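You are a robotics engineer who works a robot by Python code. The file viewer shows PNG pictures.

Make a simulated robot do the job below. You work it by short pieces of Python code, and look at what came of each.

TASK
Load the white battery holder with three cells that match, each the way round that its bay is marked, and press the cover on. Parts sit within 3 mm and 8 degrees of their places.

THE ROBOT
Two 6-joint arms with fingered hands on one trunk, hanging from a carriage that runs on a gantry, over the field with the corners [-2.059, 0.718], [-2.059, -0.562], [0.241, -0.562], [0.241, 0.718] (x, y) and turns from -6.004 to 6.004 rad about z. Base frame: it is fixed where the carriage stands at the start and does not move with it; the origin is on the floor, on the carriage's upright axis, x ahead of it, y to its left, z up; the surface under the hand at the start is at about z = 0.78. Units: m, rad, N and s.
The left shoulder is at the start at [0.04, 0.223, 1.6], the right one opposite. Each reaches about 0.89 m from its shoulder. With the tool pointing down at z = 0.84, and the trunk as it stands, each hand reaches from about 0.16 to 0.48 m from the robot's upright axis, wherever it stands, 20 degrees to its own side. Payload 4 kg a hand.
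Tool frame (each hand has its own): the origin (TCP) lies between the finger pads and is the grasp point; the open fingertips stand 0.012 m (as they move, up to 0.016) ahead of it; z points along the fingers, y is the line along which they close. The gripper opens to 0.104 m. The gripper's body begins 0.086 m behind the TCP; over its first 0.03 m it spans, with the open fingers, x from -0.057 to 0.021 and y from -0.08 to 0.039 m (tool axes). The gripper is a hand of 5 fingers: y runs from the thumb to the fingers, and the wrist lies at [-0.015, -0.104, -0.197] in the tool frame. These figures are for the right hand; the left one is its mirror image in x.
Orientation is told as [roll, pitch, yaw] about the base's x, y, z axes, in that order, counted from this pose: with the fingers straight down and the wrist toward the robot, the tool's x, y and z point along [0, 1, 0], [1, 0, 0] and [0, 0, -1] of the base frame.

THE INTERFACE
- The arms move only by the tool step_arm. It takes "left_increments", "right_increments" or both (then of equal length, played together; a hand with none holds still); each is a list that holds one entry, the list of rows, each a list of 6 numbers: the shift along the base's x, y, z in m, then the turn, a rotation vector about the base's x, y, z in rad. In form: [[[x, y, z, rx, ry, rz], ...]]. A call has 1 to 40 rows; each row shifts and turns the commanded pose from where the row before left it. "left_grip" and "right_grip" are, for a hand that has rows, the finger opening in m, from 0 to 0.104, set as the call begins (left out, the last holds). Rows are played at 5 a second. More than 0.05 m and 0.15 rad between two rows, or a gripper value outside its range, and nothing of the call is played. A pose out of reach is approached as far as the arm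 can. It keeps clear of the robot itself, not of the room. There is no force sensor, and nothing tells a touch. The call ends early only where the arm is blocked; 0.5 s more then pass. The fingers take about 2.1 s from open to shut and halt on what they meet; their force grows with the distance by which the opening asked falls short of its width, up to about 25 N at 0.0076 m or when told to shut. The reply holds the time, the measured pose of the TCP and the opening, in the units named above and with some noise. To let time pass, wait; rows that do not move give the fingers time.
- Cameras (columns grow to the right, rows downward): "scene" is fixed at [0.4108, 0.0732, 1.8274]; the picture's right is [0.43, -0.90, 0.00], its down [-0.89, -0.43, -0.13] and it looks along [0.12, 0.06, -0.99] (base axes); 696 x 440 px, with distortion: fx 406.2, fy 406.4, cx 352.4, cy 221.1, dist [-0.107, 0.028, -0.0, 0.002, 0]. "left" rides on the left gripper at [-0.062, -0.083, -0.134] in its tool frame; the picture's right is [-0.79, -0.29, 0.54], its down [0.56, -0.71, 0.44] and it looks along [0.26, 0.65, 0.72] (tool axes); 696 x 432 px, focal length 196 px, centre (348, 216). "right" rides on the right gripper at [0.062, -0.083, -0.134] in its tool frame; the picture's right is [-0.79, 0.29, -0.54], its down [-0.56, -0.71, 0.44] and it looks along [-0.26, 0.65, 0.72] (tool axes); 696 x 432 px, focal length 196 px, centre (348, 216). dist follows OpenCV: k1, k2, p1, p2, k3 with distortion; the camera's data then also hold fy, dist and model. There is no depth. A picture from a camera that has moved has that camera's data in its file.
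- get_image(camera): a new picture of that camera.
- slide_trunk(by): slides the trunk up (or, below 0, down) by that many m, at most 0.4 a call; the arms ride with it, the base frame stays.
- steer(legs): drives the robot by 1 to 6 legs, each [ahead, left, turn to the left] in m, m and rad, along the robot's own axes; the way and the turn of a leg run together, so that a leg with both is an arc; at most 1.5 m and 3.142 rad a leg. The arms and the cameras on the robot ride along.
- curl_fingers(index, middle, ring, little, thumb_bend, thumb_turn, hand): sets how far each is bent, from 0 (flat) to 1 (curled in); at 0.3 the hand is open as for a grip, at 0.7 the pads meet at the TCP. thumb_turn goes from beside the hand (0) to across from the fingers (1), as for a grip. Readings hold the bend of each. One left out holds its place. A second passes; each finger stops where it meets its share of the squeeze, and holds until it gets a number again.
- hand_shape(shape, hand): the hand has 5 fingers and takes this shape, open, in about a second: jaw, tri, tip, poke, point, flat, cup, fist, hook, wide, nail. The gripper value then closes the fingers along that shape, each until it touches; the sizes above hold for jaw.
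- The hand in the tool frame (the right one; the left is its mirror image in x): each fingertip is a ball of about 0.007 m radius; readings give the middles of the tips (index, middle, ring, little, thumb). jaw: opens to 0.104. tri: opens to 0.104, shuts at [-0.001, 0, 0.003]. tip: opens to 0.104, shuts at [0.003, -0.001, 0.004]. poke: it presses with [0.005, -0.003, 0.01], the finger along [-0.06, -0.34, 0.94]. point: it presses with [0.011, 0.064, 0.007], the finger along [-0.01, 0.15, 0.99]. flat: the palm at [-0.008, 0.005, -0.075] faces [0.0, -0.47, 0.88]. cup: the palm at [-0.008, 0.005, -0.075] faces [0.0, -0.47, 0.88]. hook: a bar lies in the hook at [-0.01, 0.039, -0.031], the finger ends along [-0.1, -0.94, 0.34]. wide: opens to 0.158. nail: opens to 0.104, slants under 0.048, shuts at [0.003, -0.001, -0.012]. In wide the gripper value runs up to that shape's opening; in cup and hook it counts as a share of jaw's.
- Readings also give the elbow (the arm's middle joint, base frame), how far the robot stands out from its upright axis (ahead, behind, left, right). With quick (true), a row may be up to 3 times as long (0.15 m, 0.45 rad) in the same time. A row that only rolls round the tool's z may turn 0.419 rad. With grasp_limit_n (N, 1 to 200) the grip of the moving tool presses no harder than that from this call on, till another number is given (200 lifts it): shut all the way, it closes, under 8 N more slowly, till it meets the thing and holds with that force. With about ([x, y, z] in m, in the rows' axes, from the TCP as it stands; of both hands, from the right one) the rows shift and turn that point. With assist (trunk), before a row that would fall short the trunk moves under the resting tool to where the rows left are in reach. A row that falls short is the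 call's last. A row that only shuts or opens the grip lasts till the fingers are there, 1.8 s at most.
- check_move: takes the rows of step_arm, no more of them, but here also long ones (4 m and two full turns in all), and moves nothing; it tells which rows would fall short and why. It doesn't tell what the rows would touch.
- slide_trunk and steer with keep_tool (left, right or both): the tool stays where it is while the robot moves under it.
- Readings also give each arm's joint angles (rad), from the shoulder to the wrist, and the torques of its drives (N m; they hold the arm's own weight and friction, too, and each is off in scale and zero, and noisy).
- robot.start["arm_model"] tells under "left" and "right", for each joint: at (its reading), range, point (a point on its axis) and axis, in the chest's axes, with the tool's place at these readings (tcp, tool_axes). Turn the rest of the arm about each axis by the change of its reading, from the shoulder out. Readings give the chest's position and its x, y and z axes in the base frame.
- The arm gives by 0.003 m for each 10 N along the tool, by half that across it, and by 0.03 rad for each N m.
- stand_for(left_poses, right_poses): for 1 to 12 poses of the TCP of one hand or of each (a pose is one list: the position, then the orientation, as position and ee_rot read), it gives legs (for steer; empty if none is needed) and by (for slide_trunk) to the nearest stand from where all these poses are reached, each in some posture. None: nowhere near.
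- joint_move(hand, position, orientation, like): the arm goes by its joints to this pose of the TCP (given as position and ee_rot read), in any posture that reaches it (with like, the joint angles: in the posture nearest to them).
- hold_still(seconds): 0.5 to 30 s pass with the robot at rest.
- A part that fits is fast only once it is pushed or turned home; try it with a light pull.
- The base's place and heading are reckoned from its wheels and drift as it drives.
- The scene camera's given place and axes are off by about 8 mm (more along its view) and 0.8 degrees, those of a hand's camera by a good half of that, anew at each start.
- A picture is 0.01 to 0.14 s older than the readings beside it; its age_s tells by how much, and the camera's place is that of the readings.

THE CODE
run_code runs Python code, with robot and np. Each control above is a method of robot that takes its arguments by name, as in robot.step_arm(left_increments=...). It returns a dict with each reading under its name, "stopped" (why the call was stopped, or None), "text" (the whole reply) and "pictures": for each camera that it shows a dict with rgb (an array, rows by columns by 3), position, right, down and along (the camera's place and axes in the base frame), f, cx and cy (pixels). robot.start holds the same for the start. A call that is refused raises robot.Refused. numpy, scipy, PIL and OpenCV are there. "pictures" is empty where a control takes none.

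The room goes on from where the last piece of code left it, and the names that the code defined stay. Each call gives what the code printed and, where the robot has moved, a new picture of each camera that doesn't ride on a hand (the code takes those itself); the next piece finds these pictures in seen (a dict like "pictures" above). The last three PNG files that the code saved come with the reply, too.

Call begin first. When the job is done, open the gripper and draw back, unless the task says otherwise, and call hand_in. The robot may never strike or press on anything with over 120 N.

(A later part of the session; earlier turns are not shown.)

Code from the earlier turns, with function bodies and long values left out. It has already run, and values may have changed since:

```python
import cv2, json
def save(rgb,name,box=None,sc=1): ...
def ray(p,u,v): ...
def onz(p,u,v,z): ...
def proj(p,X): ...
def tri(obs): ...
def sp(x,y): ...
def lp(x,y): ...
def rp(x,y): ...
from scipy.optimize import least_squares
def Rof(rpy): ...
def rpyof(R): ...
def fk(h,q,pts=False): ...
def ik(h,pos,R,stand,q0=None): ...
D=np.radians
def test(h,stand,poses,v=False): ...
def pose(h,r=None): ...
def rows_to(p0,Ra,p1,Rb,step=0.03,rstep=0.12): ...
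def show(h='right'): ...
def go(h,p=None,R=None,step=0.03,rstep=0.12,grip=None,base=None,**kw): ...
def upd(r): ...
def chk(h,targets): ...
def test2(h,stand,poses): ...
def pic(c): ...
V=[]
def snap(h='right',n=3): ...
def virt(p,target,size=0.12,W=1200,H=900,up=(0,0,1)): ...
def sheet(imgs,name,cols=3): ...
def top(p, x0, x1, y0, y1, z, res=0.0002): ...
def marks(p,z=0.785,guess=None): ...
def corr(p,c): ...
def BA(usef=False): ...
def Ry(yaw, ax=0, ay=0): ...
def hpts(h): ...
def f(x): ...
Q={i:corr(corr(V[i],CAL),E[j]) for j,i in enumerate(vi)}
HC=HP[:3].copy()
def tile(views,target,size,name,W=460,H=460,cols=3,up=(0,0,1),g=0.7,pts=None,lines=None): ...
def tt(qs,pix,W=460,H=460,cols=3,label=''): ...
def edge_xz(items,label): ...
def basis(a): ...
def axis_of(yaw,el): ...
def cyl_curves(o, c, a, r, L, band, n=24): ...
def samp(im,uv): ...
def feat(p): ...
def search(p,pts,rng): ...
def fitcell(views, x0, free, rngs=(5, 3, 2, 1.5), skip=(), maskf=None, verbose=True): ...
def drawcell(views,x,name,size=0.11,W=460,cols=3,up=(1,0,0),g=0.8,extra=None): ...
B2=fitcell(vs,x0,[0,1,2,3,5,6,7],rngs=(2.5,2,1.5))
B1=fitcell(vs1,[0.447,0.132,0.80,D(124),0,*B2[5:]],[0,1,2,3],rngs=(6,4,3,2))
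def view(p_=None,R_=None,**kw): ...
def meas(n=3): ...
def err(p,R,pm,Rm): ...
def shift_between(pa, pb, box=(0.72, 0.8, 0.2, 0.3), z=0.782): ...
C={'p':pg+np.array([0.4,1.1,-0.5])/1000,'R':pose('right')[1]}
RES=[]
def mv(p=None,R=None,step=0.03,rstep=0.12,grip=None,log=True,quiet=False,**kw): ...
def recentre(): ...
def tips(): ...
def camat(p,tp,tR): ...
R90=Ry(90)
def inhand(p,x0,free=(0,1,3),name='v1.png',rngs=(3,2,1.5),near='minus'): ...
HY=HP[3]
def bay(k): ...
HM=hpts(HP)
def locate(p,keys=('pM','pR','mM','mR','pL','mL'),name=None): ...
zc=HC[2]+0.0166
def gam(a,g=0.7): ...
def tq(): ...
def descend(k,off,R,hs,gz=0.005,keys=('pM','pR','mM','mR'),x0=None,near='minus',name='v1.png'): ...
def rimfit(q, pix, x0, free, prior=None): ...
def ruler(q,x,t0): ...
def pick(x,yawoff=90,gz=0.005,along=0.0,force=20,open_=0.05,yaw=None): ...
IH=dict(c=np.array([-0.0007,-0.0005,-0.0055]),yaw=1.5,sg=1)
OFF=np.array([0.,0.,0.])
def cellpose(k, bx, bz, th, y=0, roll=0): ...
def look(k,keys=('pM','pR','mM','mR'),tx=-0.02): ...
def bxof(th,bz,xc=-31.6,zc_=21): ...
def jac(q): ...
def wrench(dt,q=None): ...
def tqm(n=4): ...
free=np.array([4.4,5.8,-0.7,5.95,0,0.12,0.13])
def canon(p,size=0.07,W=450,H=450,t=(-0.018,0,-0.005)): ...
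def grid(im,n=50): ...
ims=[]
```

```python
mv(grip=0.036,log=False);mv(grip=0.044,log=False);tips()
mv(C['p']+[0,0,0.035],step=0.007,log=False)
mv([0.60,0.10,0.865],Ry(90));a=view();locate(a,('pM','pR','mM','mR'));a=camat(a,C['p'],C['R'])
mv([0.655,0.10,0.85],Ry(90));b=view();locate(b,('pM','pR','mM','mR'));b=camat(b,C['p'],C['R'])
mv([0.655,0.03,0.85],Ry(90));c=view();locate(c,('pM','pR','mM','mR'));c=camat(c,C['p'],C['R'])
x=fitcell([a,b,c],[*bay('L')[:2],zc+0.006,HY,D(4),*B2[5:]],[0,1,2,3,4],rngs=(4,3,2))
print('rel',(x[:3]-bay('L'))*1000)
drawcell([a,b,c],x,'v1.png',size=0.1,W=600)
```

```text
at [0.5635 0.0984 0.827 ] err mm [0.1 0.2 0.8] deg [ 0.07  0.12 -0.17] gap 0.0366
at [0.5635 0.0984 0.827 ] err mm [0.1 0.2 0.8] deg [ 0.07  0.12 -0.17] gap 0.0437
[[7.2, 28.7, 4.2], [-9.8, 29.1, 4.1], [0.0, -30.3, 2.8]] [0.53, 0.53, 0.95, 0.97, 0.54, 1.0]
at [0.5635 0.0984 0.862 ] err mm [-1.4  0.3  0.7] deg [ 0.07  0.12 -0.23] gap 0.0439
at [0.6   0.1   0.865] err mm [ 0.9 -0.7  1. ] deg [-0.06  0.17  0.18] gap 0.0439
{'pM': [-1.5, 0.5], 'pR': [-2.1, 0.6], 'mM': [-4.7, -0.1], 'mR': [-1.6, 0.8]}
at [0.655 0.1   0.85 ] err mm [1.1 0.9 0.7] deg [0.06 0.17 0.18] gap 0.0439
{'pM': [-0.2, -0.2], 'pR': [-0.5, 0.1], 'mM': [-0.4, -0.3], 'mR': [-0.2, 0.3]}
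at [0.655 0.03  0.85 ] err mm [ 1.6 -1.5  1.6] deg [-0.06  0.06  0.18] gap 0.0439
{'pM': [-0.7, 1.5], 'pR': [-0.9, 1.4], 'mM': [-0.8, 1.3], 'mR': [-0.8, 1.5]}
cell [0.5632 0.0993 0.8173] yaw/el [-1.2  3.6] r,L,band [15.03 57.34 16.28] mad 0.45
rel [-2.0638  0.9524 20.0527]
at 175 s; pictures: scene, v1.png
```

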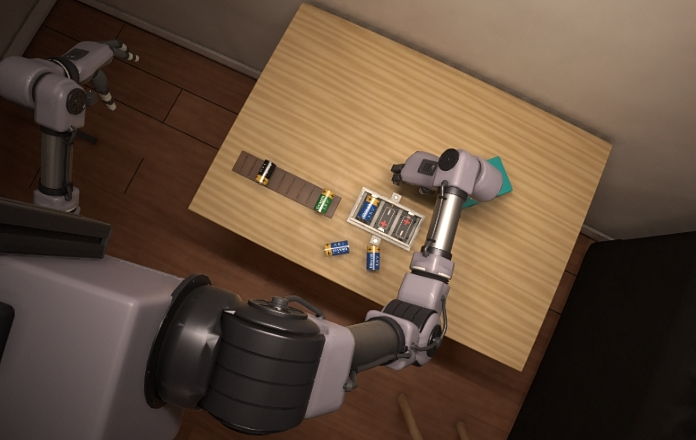

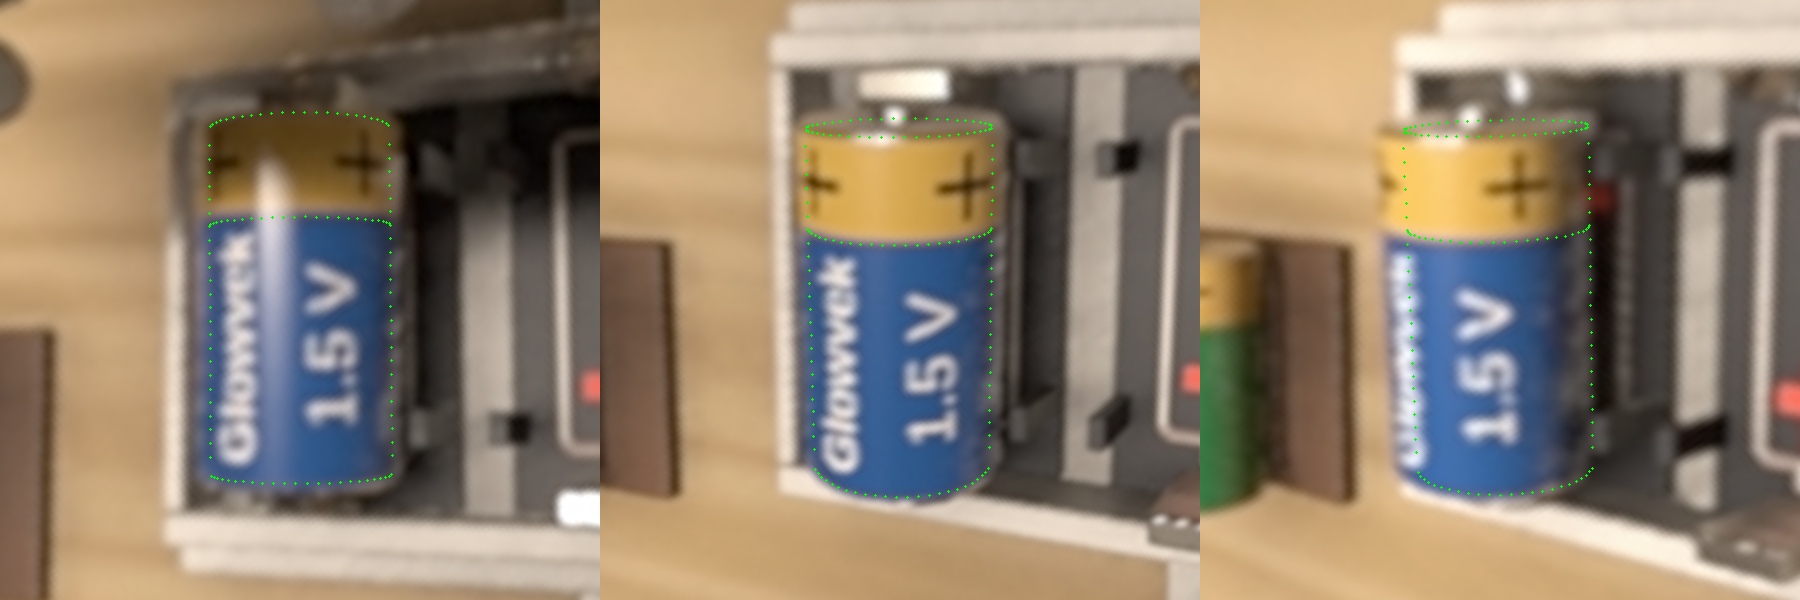

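```python
def press(k,hs,dx=0.0,fmax=22,R=None,sg=1,pics=True):
    R=Ry(90+np.degrees(HY)) if R is None else R
    xy=bay(k)[:2]+[dx/1000,0]+OFF[:2]/1000
    z0=HC[2]+0.0164+0.026
    mv([*xy,z0+0.020],R,grip=0.0,step=0.02,log=False,grasp_limit_n=25)
    mv([*xy,z0+hs[0]/1000+0.003],R,step=0.004,log=False);fr=tqm(3);tips();ims=[]
    for h in hs:
        mv([*xy,z0+h/1000],R,step=0.002,log=False)
        if pics: c,im=look(k,tx=-0.01);ims.append(im)
        w=wrench(tqm(1)-fr);print('   h',h,'F',w[0])
        if w[0][2]>fmax: break
    tips()
    if pics: sheet(ims,'v1.png',3)
OFF[:]=[0,-0.3,0]
mv([0.60,0.08,0.865])
press('L',[8,5,2,0,-2,-4],dx=0.0)
```

```text
at [0.6   0.08  0.865] err mm [-0.5  0.6  0. ] deg [ 0.   -0.06  0.01] gap 0.0439
at [0.5652 0.0981 0.8597] err mm [-1.1 -0.3  0.6] deg [ 0.   -0.06 -0.19] gap 0.0292
at [0.5652 0.0981 0.8507] err mm [ 0.3  0.2 -0.8] deg [0.17 0.12 0.04] gap 0.0
[[5.0, 4.8, 3.8], [-9.6, -0.7, 1.9], [-0.4, -1.3, 1.5]] [0.7, 0.72, 1.0, 1.0, 0.73, 1.0]
at [0.5652 0.0981 0.8477] err mm [ 0.9  1.1 -0.1] deg [0.17 0.12 0.04] gap 0.0
{'pM': [-0.3, -0.8], 'pR': [-0.5, -0.8], 'mM': [-0.9, -0.7], 'mR': [-0.9, -0.7]}
   h 8 F [ 0.  -0.1  0. ]
at [0.5652 0.0981 0.8447] err mm [ 0.7 -1.1  2. ] deg [0.06 0.   0.04] gap 0.0
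{'pM': [-0.2, -0.2], 'pR': [-0.7, 0.2], 'mM': [-1.1, -0.1], 'mR': [-0.9, 0.3]}
   h 5 F [-0.5 -1.   2.8]
at [0.5652 0.0981 0.8417] err mm [ 0.1 -0.2  3.1] deg [0.06 0.   0.04] gap 0.0
{'pM': [-1.2, -0.9], 'pR': [-1.9, -0.1], 'mM': [-2.3, -0.7], 'mR': [-1.8, 0.0]}
   h 2 F [-0.6 -1.7  6.5]
at [0.5652 0.0981 0.8397] err mm [0.8 0.  1.6] deg [0.06 0.11 0.04] gap 0.0
{'pM': [-1.3, -0.9], 'pR': [-1.8, -0.4], 'mM': [-2.2, -0.7], 'mR': [-1.9, -0.3]}
   h 0 F [-0.8 -1.8  5.5]
at [0.5652 0.0981 0.8377] err mm [0.7 0.4 1.1] deg [0.17 0.12 0.04] gap 0.0
{'pM': [-1.4, -0.7], 'pR': [-1.8, -0.2], 'mM': [-2.2, -0.5], 'mR': [-2.0, -0.0]}
   h -2 F [-1.3 -0.7  6.6]
at [0.5652 0.0981 0.8357] err mm [-0.   0.5  3.2] deg [0.17 0.   0.04] gap 0.0
{'pM': [-2.1, -1.2], 'pR': [-2.7, -0.3], 'mM': [-3.0, -1.0], 'mR': [-2.7, -0.1]}
   h -4 F [-0.1 -1.4  9. ]
[[5.0, 4.8, 3.8], [-9.1, -1.6, 2.0], [-0.4, -1.3, 1.5]] [0.7, 0.73, 1.0, 1.0, 0.72, 1.0]
at 190 s; pictures: scene, v1.png
```

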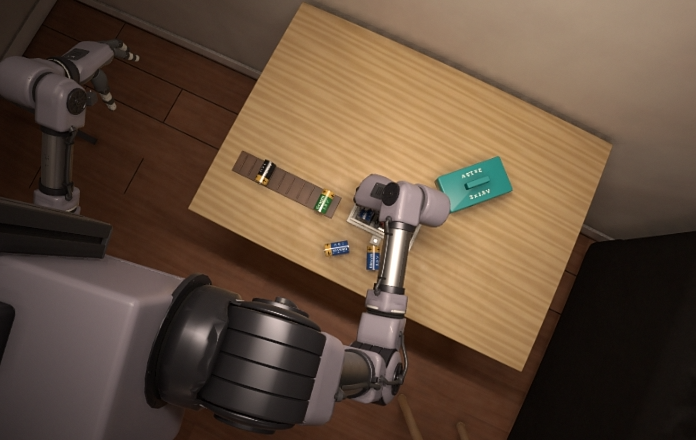

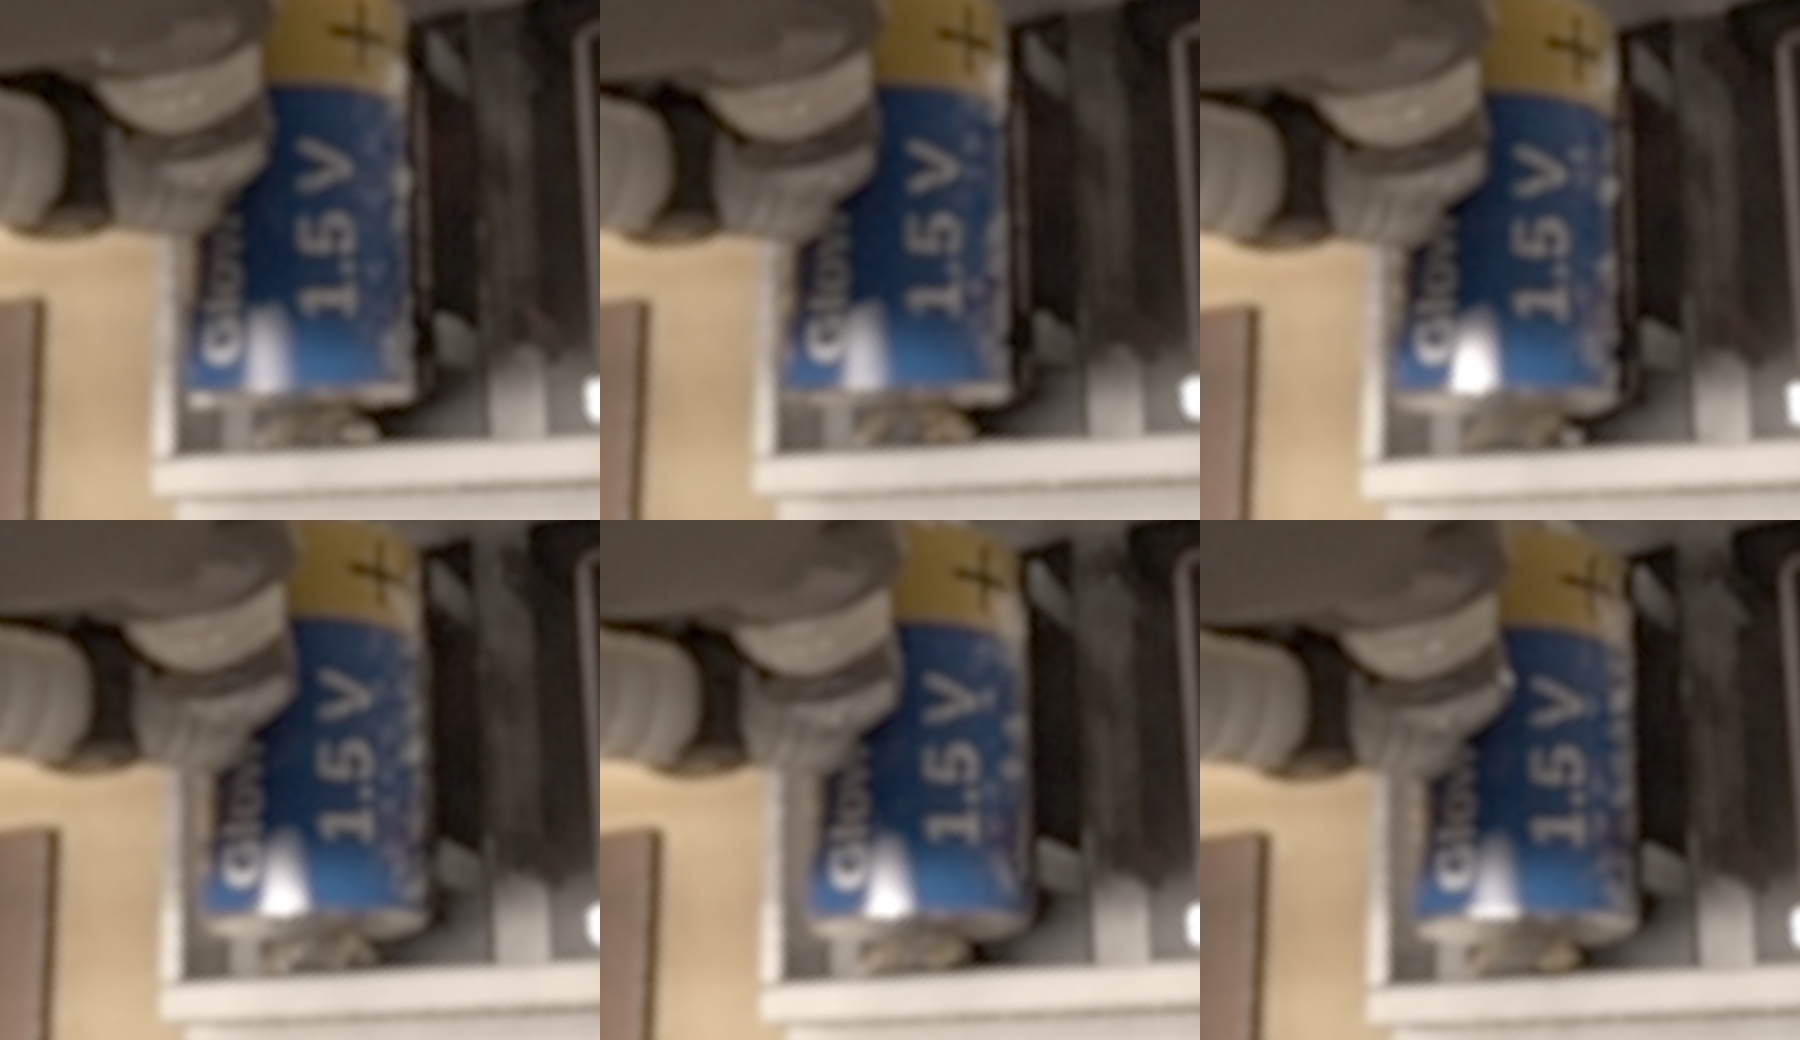

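```python
fr=np.array([4.3,5.8,-0.7,5.6,0,0.1,0.13])
w0=wrench(tqm(2)-fr)[0];print(w0);ims=[]
for i in range(3):
    mv(C['p']-[0,0,0.002],step=0.002,log=False);c,im=look('L',tx=-0.01);ims.append(im);w=wrench(tqm(1)-fr)[0];print('  F',w)
    if w[2]>18:break
tips();sheet(ims,'v2.png',3)
def inspect(k,x0=None,name='v1.png',keys=None,poses=None):
    vs=[];y=bay(k)[1]
    for p_,R_ in poses or [([0.61,y+0.02,0.862],Ry(90)),([0.655,y+0.055,0.855],Ry(90)),([0.655,y-0.07,0.86],Ry(90))]:
        mv(p_,R_,quiet=True);v=view();vs.append(pnp(v))
    sg=-1 if k=='M' else 1
    x=fitcell(vs,x0 if x0 is not None else [*bay(k)[:2],zc,HY+(0 if sg>0 else np.pi),0,*B2[5:]],[0,1,2,3,4],rngs=(3,2,2))
    print('rel',np.round((x[:3]-bay(k))*1000,1));drawcell(vs,x,name,size=0.1,W=600);return vs,x
def pnp(v):
    # refine the commanded camera pose by the visible marks
    q=camat(v,C['p'],C['R']);o=locate(v,PKEYS)
    if not o: return q
    uv={k:proj(q,HM[k]+np.r_[d/1000,0])[0] for k,d in o.items()}
    f=lambda e:np.r_[np.concatenate([proj(corr(q,e),HM[k])[0]-u for k,u in uv.items()])/0.25,e[:3]/0.0008,e[3:]/0.003]
    return corr(q,least_squares(f,np.zeros(6),loss='soft_l1',x_scale=1e-3).x)
PKEYS=('pM','pR','mM','mR')
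mv(C['p']+[0,0,0.032],step=0.008,log=False)
vsL,xL=inspect('L')
```

```text
[-0.  -0.5  9.3]
at [0.5652 0.0981 0.8337] err mm [0.2 0.6 5. ] deg [0.17 0.12 0.04] gap 0.0
{'pM': [-2.7, -1.6], 'pR': [-3.6, -0.2], 'mM': [-3.5, -1.4], 'mR': [-3.1, -0.1]}
  F [-1.5 -0.9 13.5]
at [0.5652 0.0981 0.8317] err mm [0.3 0.6 6.9] deg [0.29 0.23 0.04] gap 0.0
{'pM': [-3.3, -2.0], 'mM': [-4.0, -1.8], 'mR': [-3.4, 0.1]}
  F [-3.3 -1.2 19.5]
[[5.0, 4.8, 3.8], [-9.1, -1.6, 2.0], [-0.4, -1.3, 1.5]] [0.7, 0.73, 1.0, 1.0, 0.72, 1.0]
at [0.5652 0.0981 0.8637] err mm [ 1.4 -0.2 -1. ] deg [0.06 0.11 0.04] gap 0.0
{'pM': [-0.2, -0.9], 'mM': [-0.8, -1.0], 'mR': [-0.3, -0.6]}
{'pM': [0.6, -0.7], 'mM': [0.4, -0.8]}
{'pM': [-2.3, -0.0], 'pR': [-2.5, -0.0], 'mM': [-2.3, -0.2], 'mR': [-2.4, 0.0]}
cell [0.5652 0.098  0.8156] yaw/el [-1.2  0.8] r,L,band [15.03 57.34 16.28] mad 0.28
rel [-0.  -0.4 18.3]
at 200 s; pictures: scene, v2.png, v1.png
```

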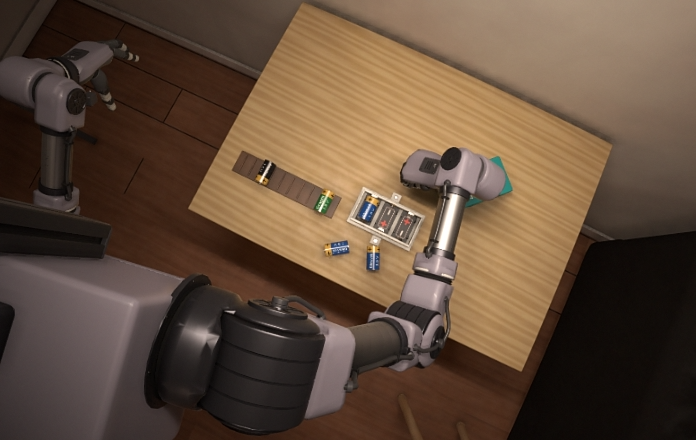

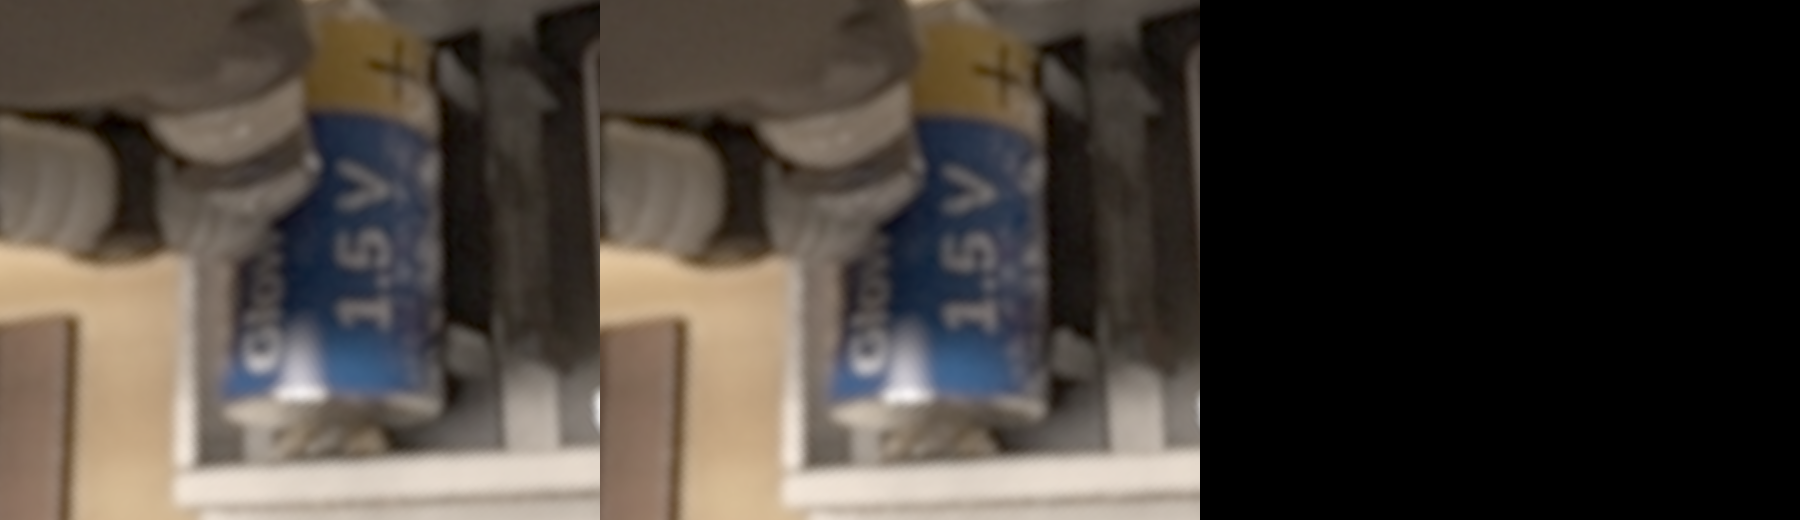

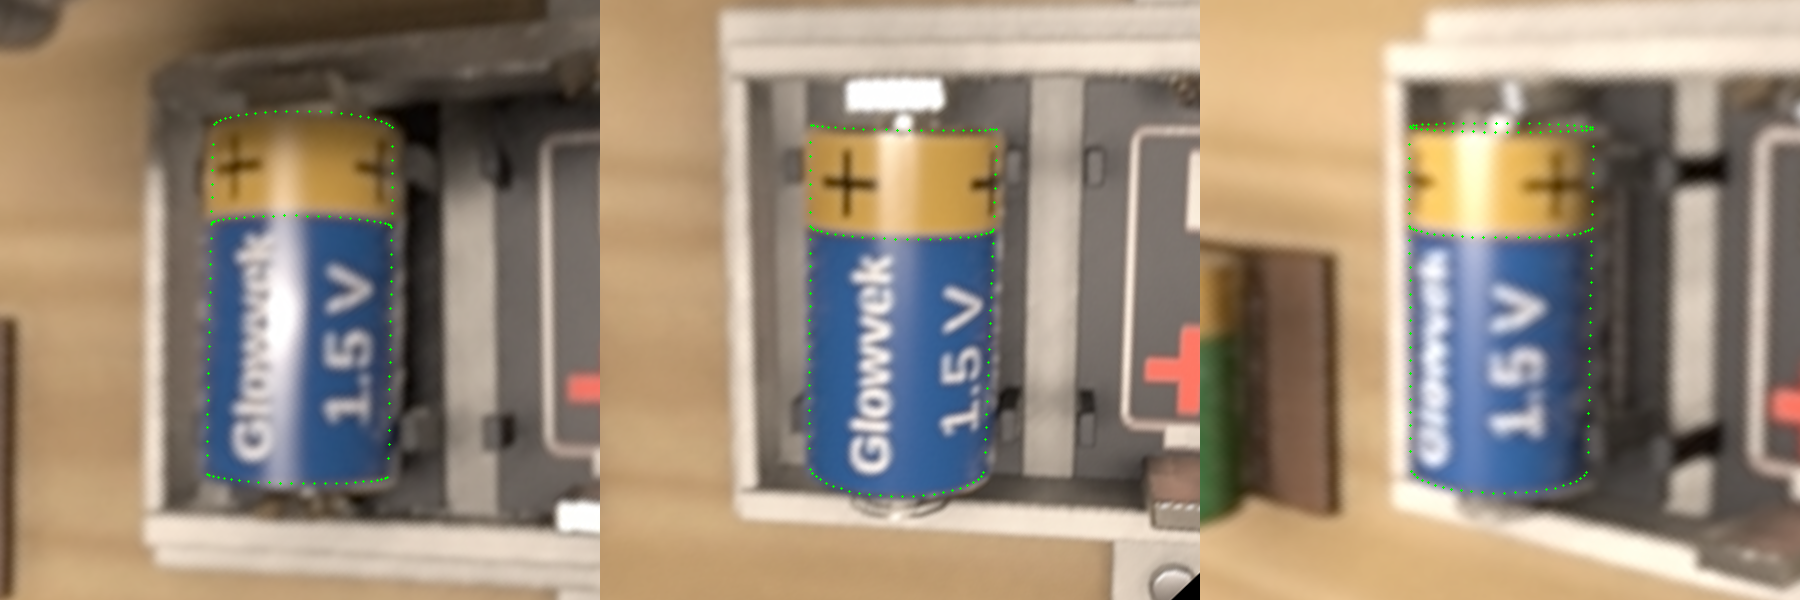

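```python
qs=drawcell(vsL,xL,'v1.png',size=0.1,W=600)
for lab,pix in (('right +',[(374,166),(987,183),(1557,185)]),('left +',[(235,166),(849,183),(1419,180)]),('dot',[(352,381),(961,388),(1533,392)])):
    X=tt(qs,pix,600,600,label=lab);d=(X-bay('L'))*1000;print('   axis height if r=16.4:',round(d[2]-np.sqrt(16.4**2-d[1]**2),1))
# table height by texture
def ncc(a,b):
    hp=lambda I:cv2.GaussianBlur(I,(0,0),1.5)-cv2.GaussianBlur(I,(0,0),12)
    a=hp(a.mean(-1))[15:-15,15:-15];b=hp(b.mean(-1))[15:-15,15:-15];return (a*b).sum()/np.sqrt((a*a).sum()*(b*b).sum())
for i,j,box in [(11,6,(0.47,0.52,0.16,0.19)),(11,5,(0.48,0.52,0.075,0.10)),(12,6,(0.44,0.51,-0.04,0.0)),(11,7,(0.44,0.51,-0.04,0.0))]:
    zs=np.arange(0.775,0.79,0.0005);sc=[ncc(top(Q[i],*box,z,0.0004)[0],top(Q[j],*box,z,0.0004)[0]) for z in zs];print(zs[np.argmax(sc)],max(sc))
```

```text
right + [0.5855 0.0835 0.8196] rel [20.1 35.2 22.4] res 4.5
   axis height if r=16.4: 15.4
left + [0.5856 0.1039 0.829 ] rel [20.2 55.6 31.7] res 2.3
   axis height if r=16.4: 16.3
dot [0.5517 0.0874 0.8201] rel [-13.7  39.   22.8] res 1.9
   axis height if r=16.4: 10.6
0.7824999999999992 0.87372774
0.775 0.8987411
0.7819999999999993 0.93467784
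0.7814999999999993 0.91810197
at 200 s; pictures: v1.png
```

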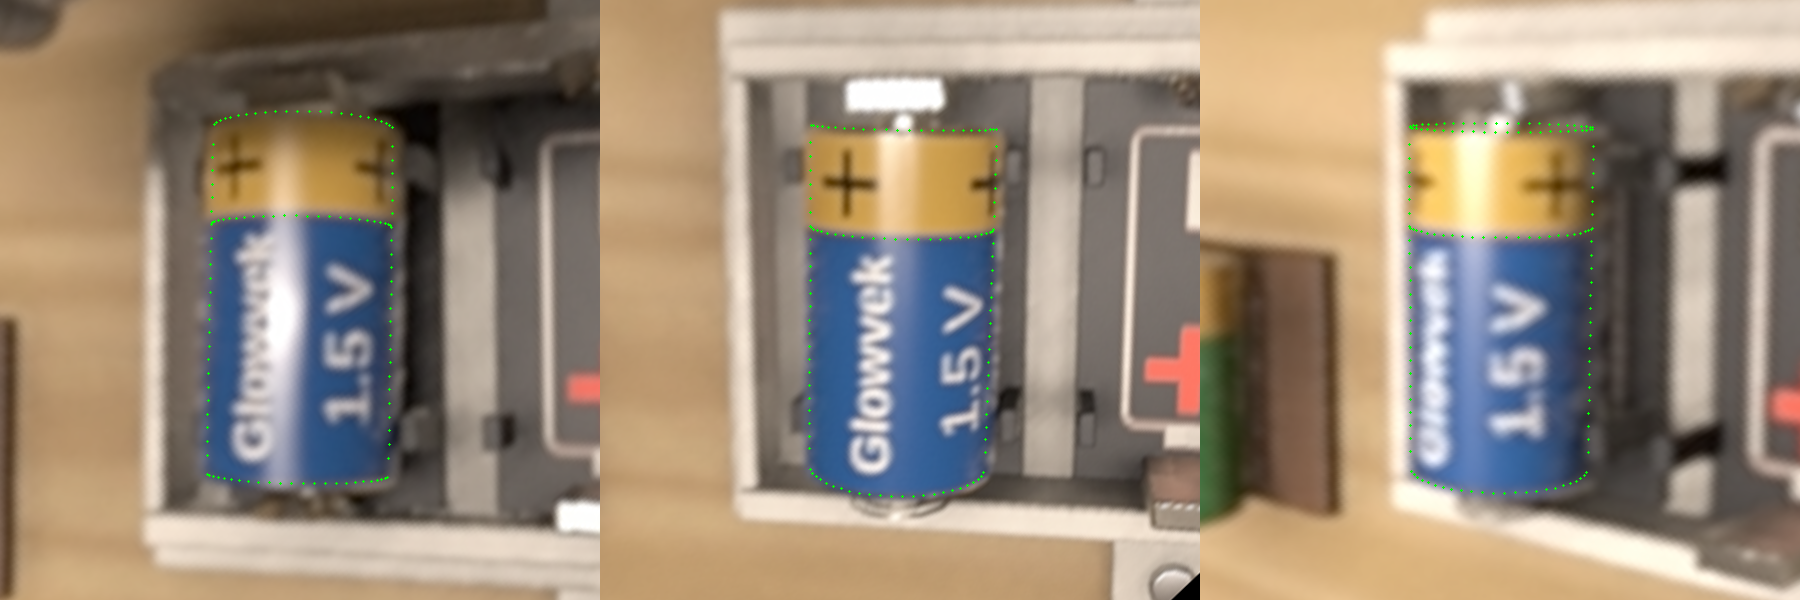

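```python
mv([0.60,0.05,0.88],Ry(70),grip=0.05)
y1=np.degrees(B1[3])-90
chk('right',[([0.50,0.09,0.87],Ry(y1)),([0.47,0.10,0.86],Ry(y1)),([*B1[:2],0.85],Ry(y1)),([*B1[:2],0.803],Ry(y1))])
print(ik('right',[*B1[:2],0.803],Ry(y1),(0.214,0.3177,0.187,1.4207),q0=[-0.6,0,0,2,0.5,-0.8,0]))
```

```text
at [0.6  0.05 0.88] err mm [0.5 0.3 1.3] deg [ 0.27 -0.1  -0.27] gap 0.0459
every row is in reach
right fingertips at the last pose, as now bent (base frame): [[0.464, 0.152, 0.798], [0.474, 0.137, 0.798], [0.452, 0.101, 0.857], [0.46, 0.087, 0.864], [0.417, 0.108, 0.799]]
(array([-0.7609,  0.0295,  0.    ,  2.0066,  0.422 , -0.6825, -0.659 ]), np.float64(1.0433469727416646e-10), np.float64(0.39098486561544543))
at 201 s; pictures: scene
```

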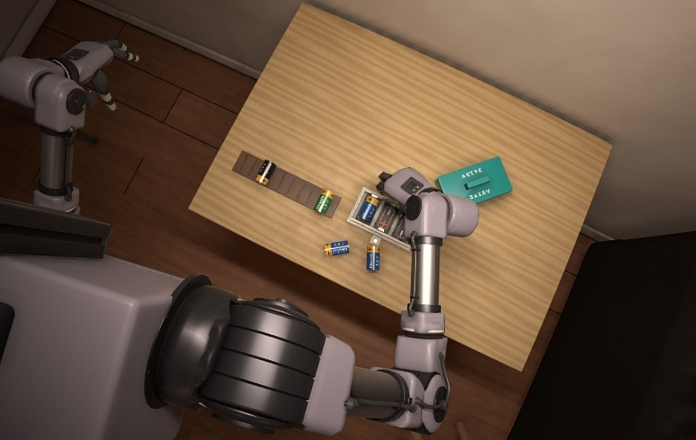

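```python
RES.clear()
mv([0.50,0.11,0.87],Ry(y1),grip=0.052);a=view();a=camat(a,C['p'],C['R'])
mv([0.465,0.115,0.85]);b=view();b=camat(b,C['p'],C['R'])
mv([*B1[:2],0.84]);c=view();c=camat(c,C['p'],C['R'])
B1n=fitcell([a,b],B1,[0,1,3],rngs=(4,3,2))
drawcell([a,b,c],B1n,'v1.png',W=550)
```

```text
at [0.5  0.11 0.87] err mm [ 1.6 -0.4  0.5] deg [ 0.27 -0.09 -0.17] gap 0.0503
at [0.465 0.115 0.85 ] err mm [ 1.4 -1.6  0. ] deg [ 0.24 -0.04 -0.  ] gap 0.0503
at [0.4427 0.1265 0.84  ] err mm [ 0.7 -0.3 -1.2] deg [ 0.21 -0.2  -0.  ] gap 0.0503
cell [0.4419 0.127  0.7983] yaw/el [125.5   0. ] r,L,band [15.03 57.34 16.28] mad 0.36
at 206 s; pictures: scene, v1.png
```

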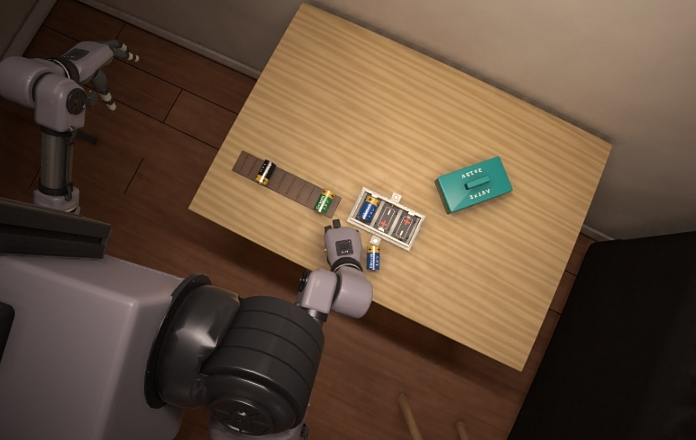

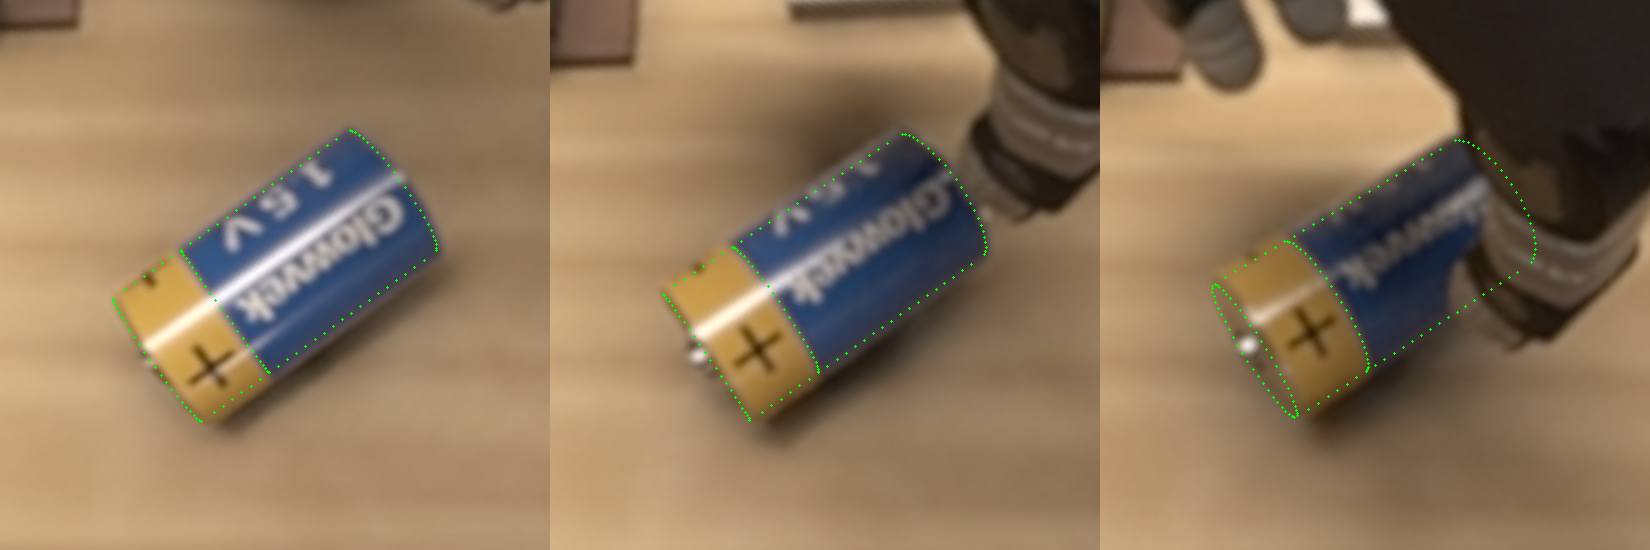

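```python
B1g=B1n.copy();B1g[:2]+=np.array([-0.81,-0.58])*0.0005
v=pick(B1g,yawoff=-90,gz=0.0045,open_=0.052)
chkx=fitcell([v],B1n,[0,1],rngs=(4,3,2),skip=('minus',),maskf=lambda p,e,pts:(pts-B1n[:3])@axis_of(B1n[3],0)>0.008)
assert np.linalg.norm(chkx[:2]-B1n[:2])<0.003
mv(grip=0.04);mv(grip=0.0,grasp_limit_n=15);tips();c0=view()
mv(C['p']+[0,0,0.02],step=0.005);tips()
mv(C['p']+[0,0,0.05],step=0.02)
c=view()
xh1=np.array([0,0,-0.0045,np.pi,0,*B2[5:]])
xa,qa_=inhand(c0,xh1,near='plus');xh,q=inhand(c,xh1,near='plus');drawcell([qa_,q],xh,'v2.png',cols=2,W=600,size=0.09)
```

```text
at [0.4415 0.1267 0.84  ] err mm [ 0.1 -0.8 -1.2] deg [ 0.24 -0.04  0.03] gap 0.0503
at [0.4415 0.1267 0.803 ] err mm [ 1.8 -0.2  0.8] deg [ 0.4  -0.07  0.03] gap 0.0503
cell [0.4405 0.1255 0.7983] yaw/el [125.5   0. ] r,L,band [15.03 57.34 16.28] mad 0.25
at [0.4415 0.1267 0.803 ] err mm [ 1.5 -0.2  1. ] deg [ 0.24 -0.04  0.03] gap 0.0394
at [0.4415 0.1267 0.803 ] err mm [0.5 0.4 0.7] deg [ 0.31 -0.13  0.03] gap 0.0271
[[7.0, 20.7, 4.1], [-9.9, 20.7, 4.0], [0.4, -21.2, 3.3]] [0.59, 0.59, 0.96, 0.97, 0.6, 1.0]
at [0.4415 0.1267 0.823 ] err mm [ 0.1  0.1 -0.6] deg [ 0.24 -0.04  0.03] gap 0.0267
[[7.0, 20.7, 4.1], [-9.9, 20.7, 4.0], [-0.4, -19.5, 3.6]] [0.6, 0.6, 1.0, 1.0, 0.6, 1.0]
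at [0.4415 0.1267 0.873 ] err mm [-0.3 -0.3  0.7] deg [ 0.19 -0.07  0.03] gap 0.0267
cell [ 0.0005 -0.0002 -0.0045] yaw/el [180.1   0. ] r,L,band [15.03 57.34 16.28] mad 0.17
cell [ 0.0006 -0.0013 -0.0045] yaw/el [179.4   0. ] r,L,band [15.03 57.34 16.28] mad 0.13
at 214 s; pictures: scene, v2.png
```

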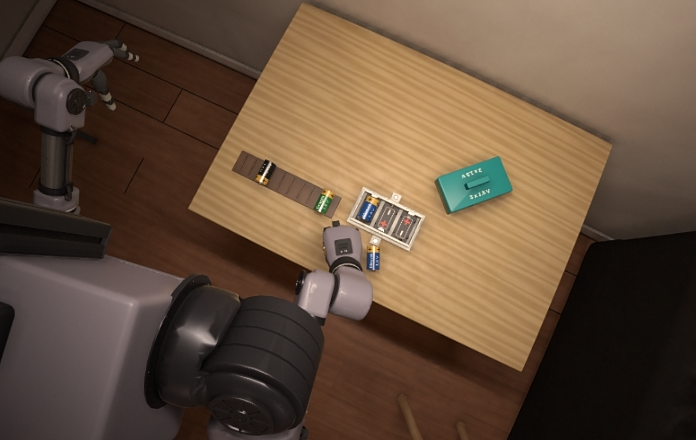

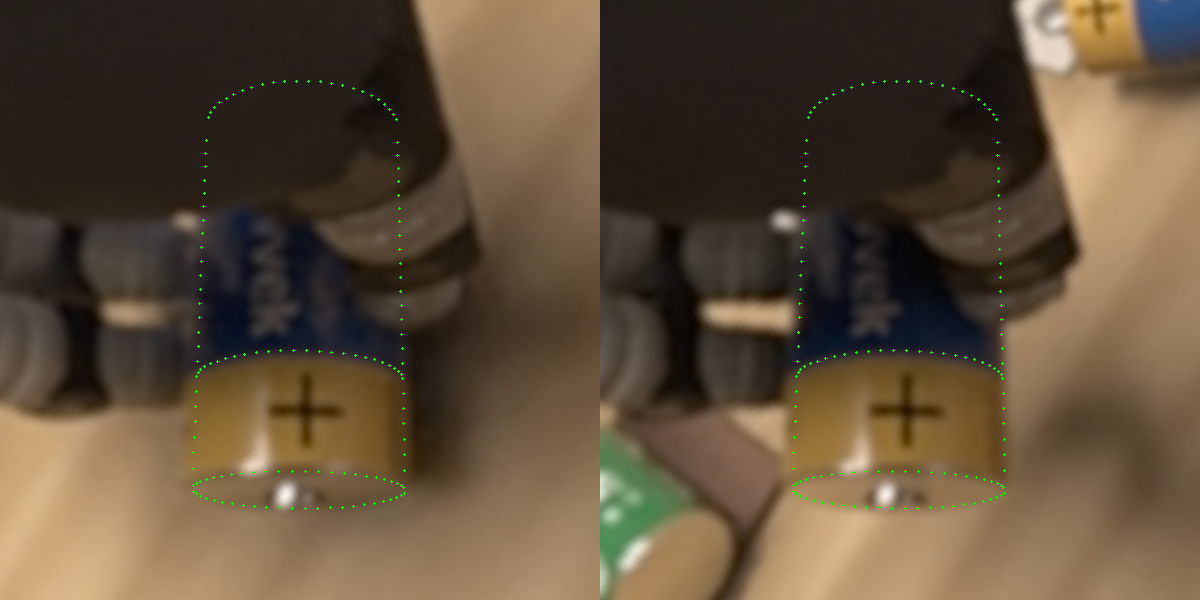

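```python
IH.update(c=np.array([0.0005,-0.0007,-0.0048]),yaw=0.0,sg=-1);OFF[:]=[0,-0.5,0]
mv([0.52,0.08,0.885],Ry(65),step=0.02)
mv([0.565,0.048,0.875],Ry(90,0,8),step=0.02)
ims=[]
for bz in (32,25):
    mv(*cellpose('M',-26,bz,12),step=0.005);c,im=look('M',('pR','mR','pM','mM'),tx=0);ims.append(im);print(tq())
xh,q=inhand(c,xh1,near='plus');tips()
sheet(ims,'v1.png',2);save(c['rgb'],'v2.png',None,2)
```

```text
at [0.52  0.08  0.885] err mm [-1.6  1.   0.1] deg [-0.02 -0.05 -0.08] gap 0.0263
at [0.565 0.048 0.875] err mm [-0.1 -0.6 -0.3] deg [0.17 0.25 0.01] gap 0.0263
at [0.566  0.0486 0.8564] err mm [0.  0.5 1.1] deg [ 0.06 -0.08 -0.24] gap 0.0261
{'pR': [-0.9, -0.6], 'mR': [-0.4, -0.5], 'pM': [-0.6, -1.0]}
[ 5.58  9.53 -0.67  5.07  0.13 -0.1   0.12]
at [0.566  0.0486 0.8494] err mm [ 1.  -1.6  0.3] deg [ 0.06 -0.08 -0.36] gap 0.0261
{'pR': [-1.0, 0.5], 'mR': [-0.6, 0.5], 'pM': [-0.9, -1.2]}
[ 5.6   8.75 -0.67  5.07  0.13 -0.16  0.11]
cell [ 0.0001  0.0005 -0.0045] yaw/el [182.3   0. ] r,L,band [15.03 57.34 16.28] mad 0.33
[[6.9, 19.3, 4.1], [-9.9, 20.4, 3.6], [0.4, -21.3, 2.9]] [0.6, 0.6, 1.0, 1.0, 0.6, 1.0]
at 219 s; pictures: scene, v1.png, v2.png
```

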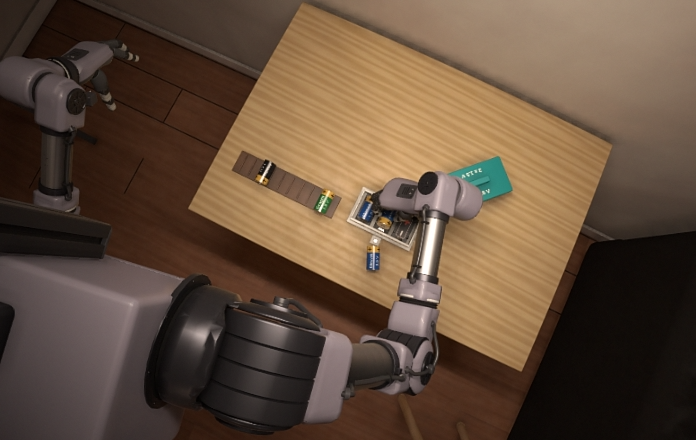

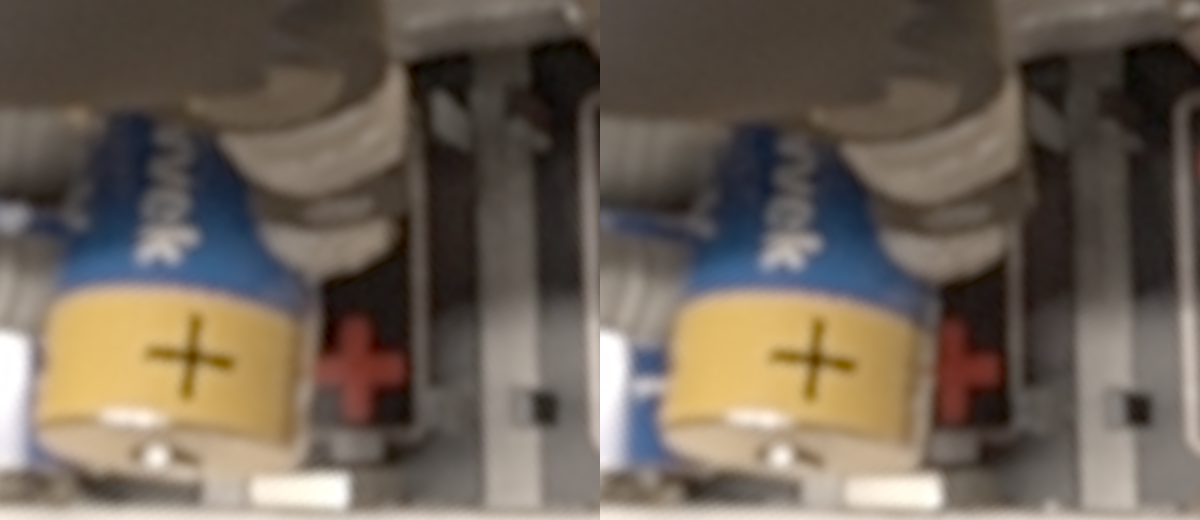

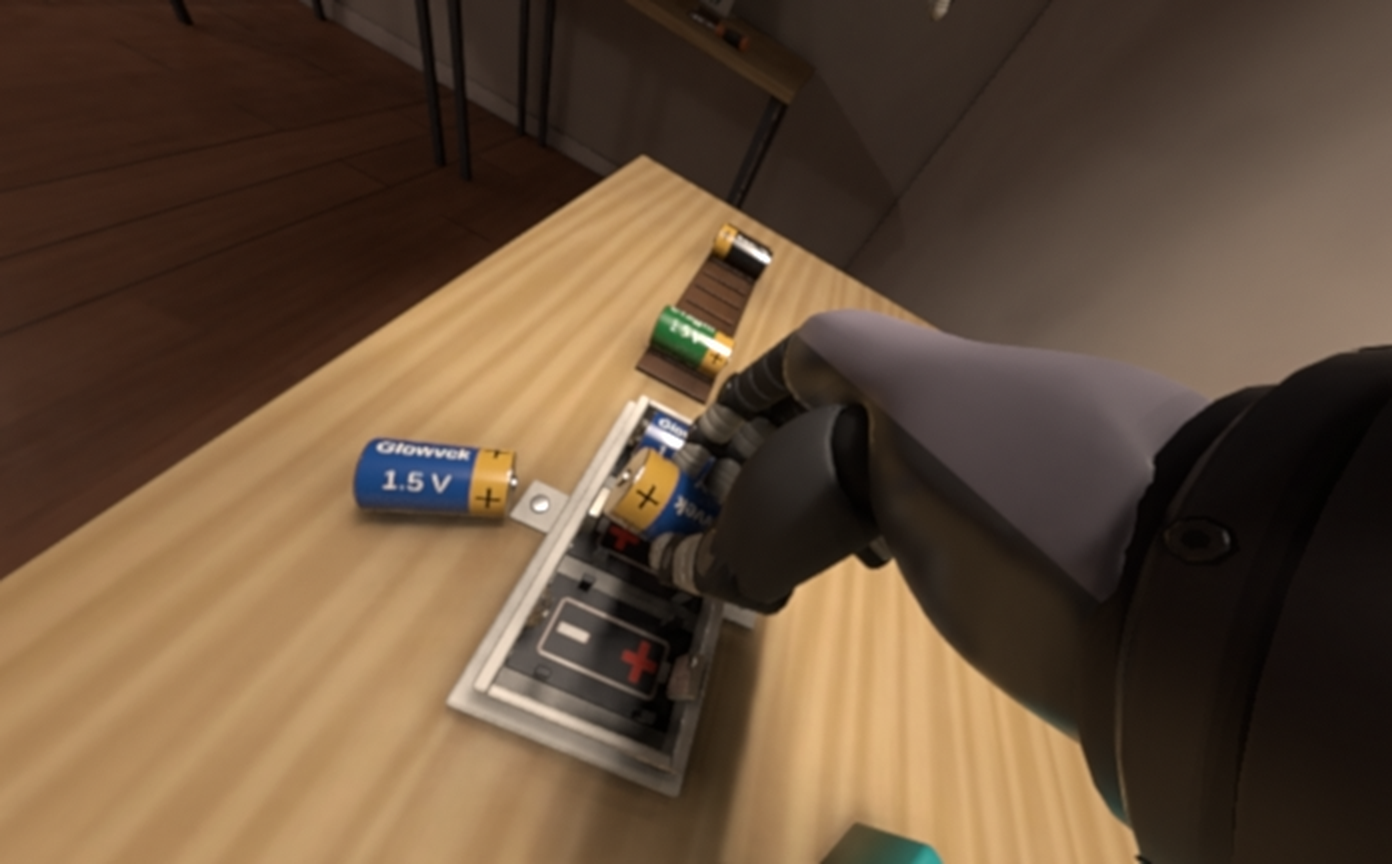

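```python
OFF[:]=[-0.7,-0.2,0];IH['c']=np.array([0.0004,-0.0004,-0.0048])
def insert(k,seq,roll,keys,tx=0,fstop=7):
    ims=[];fr=None
    # free torques at the two ends of the turn, measured in the air
    F={}
    for th in (0,12):
        mv(*cellpose(k,-27,27 if th==0 else 25,th,roll=roll),step=0.004,rstep=0.05,quiet=True);F[th]=tqm(3)
    for th,bx,bz in seq:
        mv(*cellpose(k,bx,bz,th,roll=roll),step=0.002,rstep=0.02,log=False);c,im=look(k,keys,tx=tx);ims.append(im)
        w=wrench(tqm(2)-(F[0]+(F[12]-F[0])*th/12))[0];print('   th,bx,bz',th,round(bx,1),bz,'F',w)
        if np.linalg.norm(w)>fstop: break
    sheet(ims,'v1.png',3);tips();return F
xc_=-30.6
seq=[(12,-26,19),(12,-26.5,14),(9,bxof(9,13,xc_),13),(6,bxof(6,12,xc_),12),(3,bxof(3,11,xc_),11),(1,bxof(1,10,xc_),10)]
FM=insert('M',seq,8,('pR','mR'))
```

```text
at [0.5654 0.0479 0.8434] err mm [-0.8 -0.   0.2] deg [ 0.32  0.19 -0.15] gap 0.0233
{'pR': [0.1, -1.3], 'mR': [0.1, -1.3]}
   th,bx,bz 12 -26 19 F [-0.3 -0.   0.2]
at [0.5659 0.0479 0.8384] err mm [-0.6  1.3  0.9] deg [ 0.26  0.25 -0.08] gap 0.0233
{'pR': [0.2, -1.5], 'mR': [0.2, -1.6]}
   th,bx,bz 12 -26.5 14 F [-0.4 -0.4  0.9]
at [0.5673 0.0479 0.836 ] err mm [0.2 0.6 0.4] deg [ 0.24  0.36 -0.31] gap 0.0231
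{'pR': [0.0, -0.9], 'mR': [-0.1, -1.0]}
   th,bx,bz 9 -29.3 13 F [-0.2  0.2  2.1]
at [0.5664 0.0479 0.8336] err mm [ 0.8 -0.2  1.9] deg [ 0.24  0.18 -0.41] gap 0.0231
{'pR': [-1.7, -1.2], 'mR': [-2.5, -1.3]}
   th,bx,bz 6 -29.7 12 F [ 1.6 -0.3  4.3]
at [0.5655 0.0479 0.8311] err mm [3.5 0.3 3.1] deg [ 0.09  0.35 -0.29] gap 0.0227
{'pR': [-3.5, -1.2]}
   th,bx,bz 3 -30.1 11 F [ 2.5 -0.8  7.6]
[[6.8, 19.6, 3.8], [-9.6, 17.2, 1.9], [0.2, -20.9, 3.0]] [0.6, 0.63, 1.0, 1.0, 0.61, 1.0]
at 238 s; pictures: scene, v1.png
```

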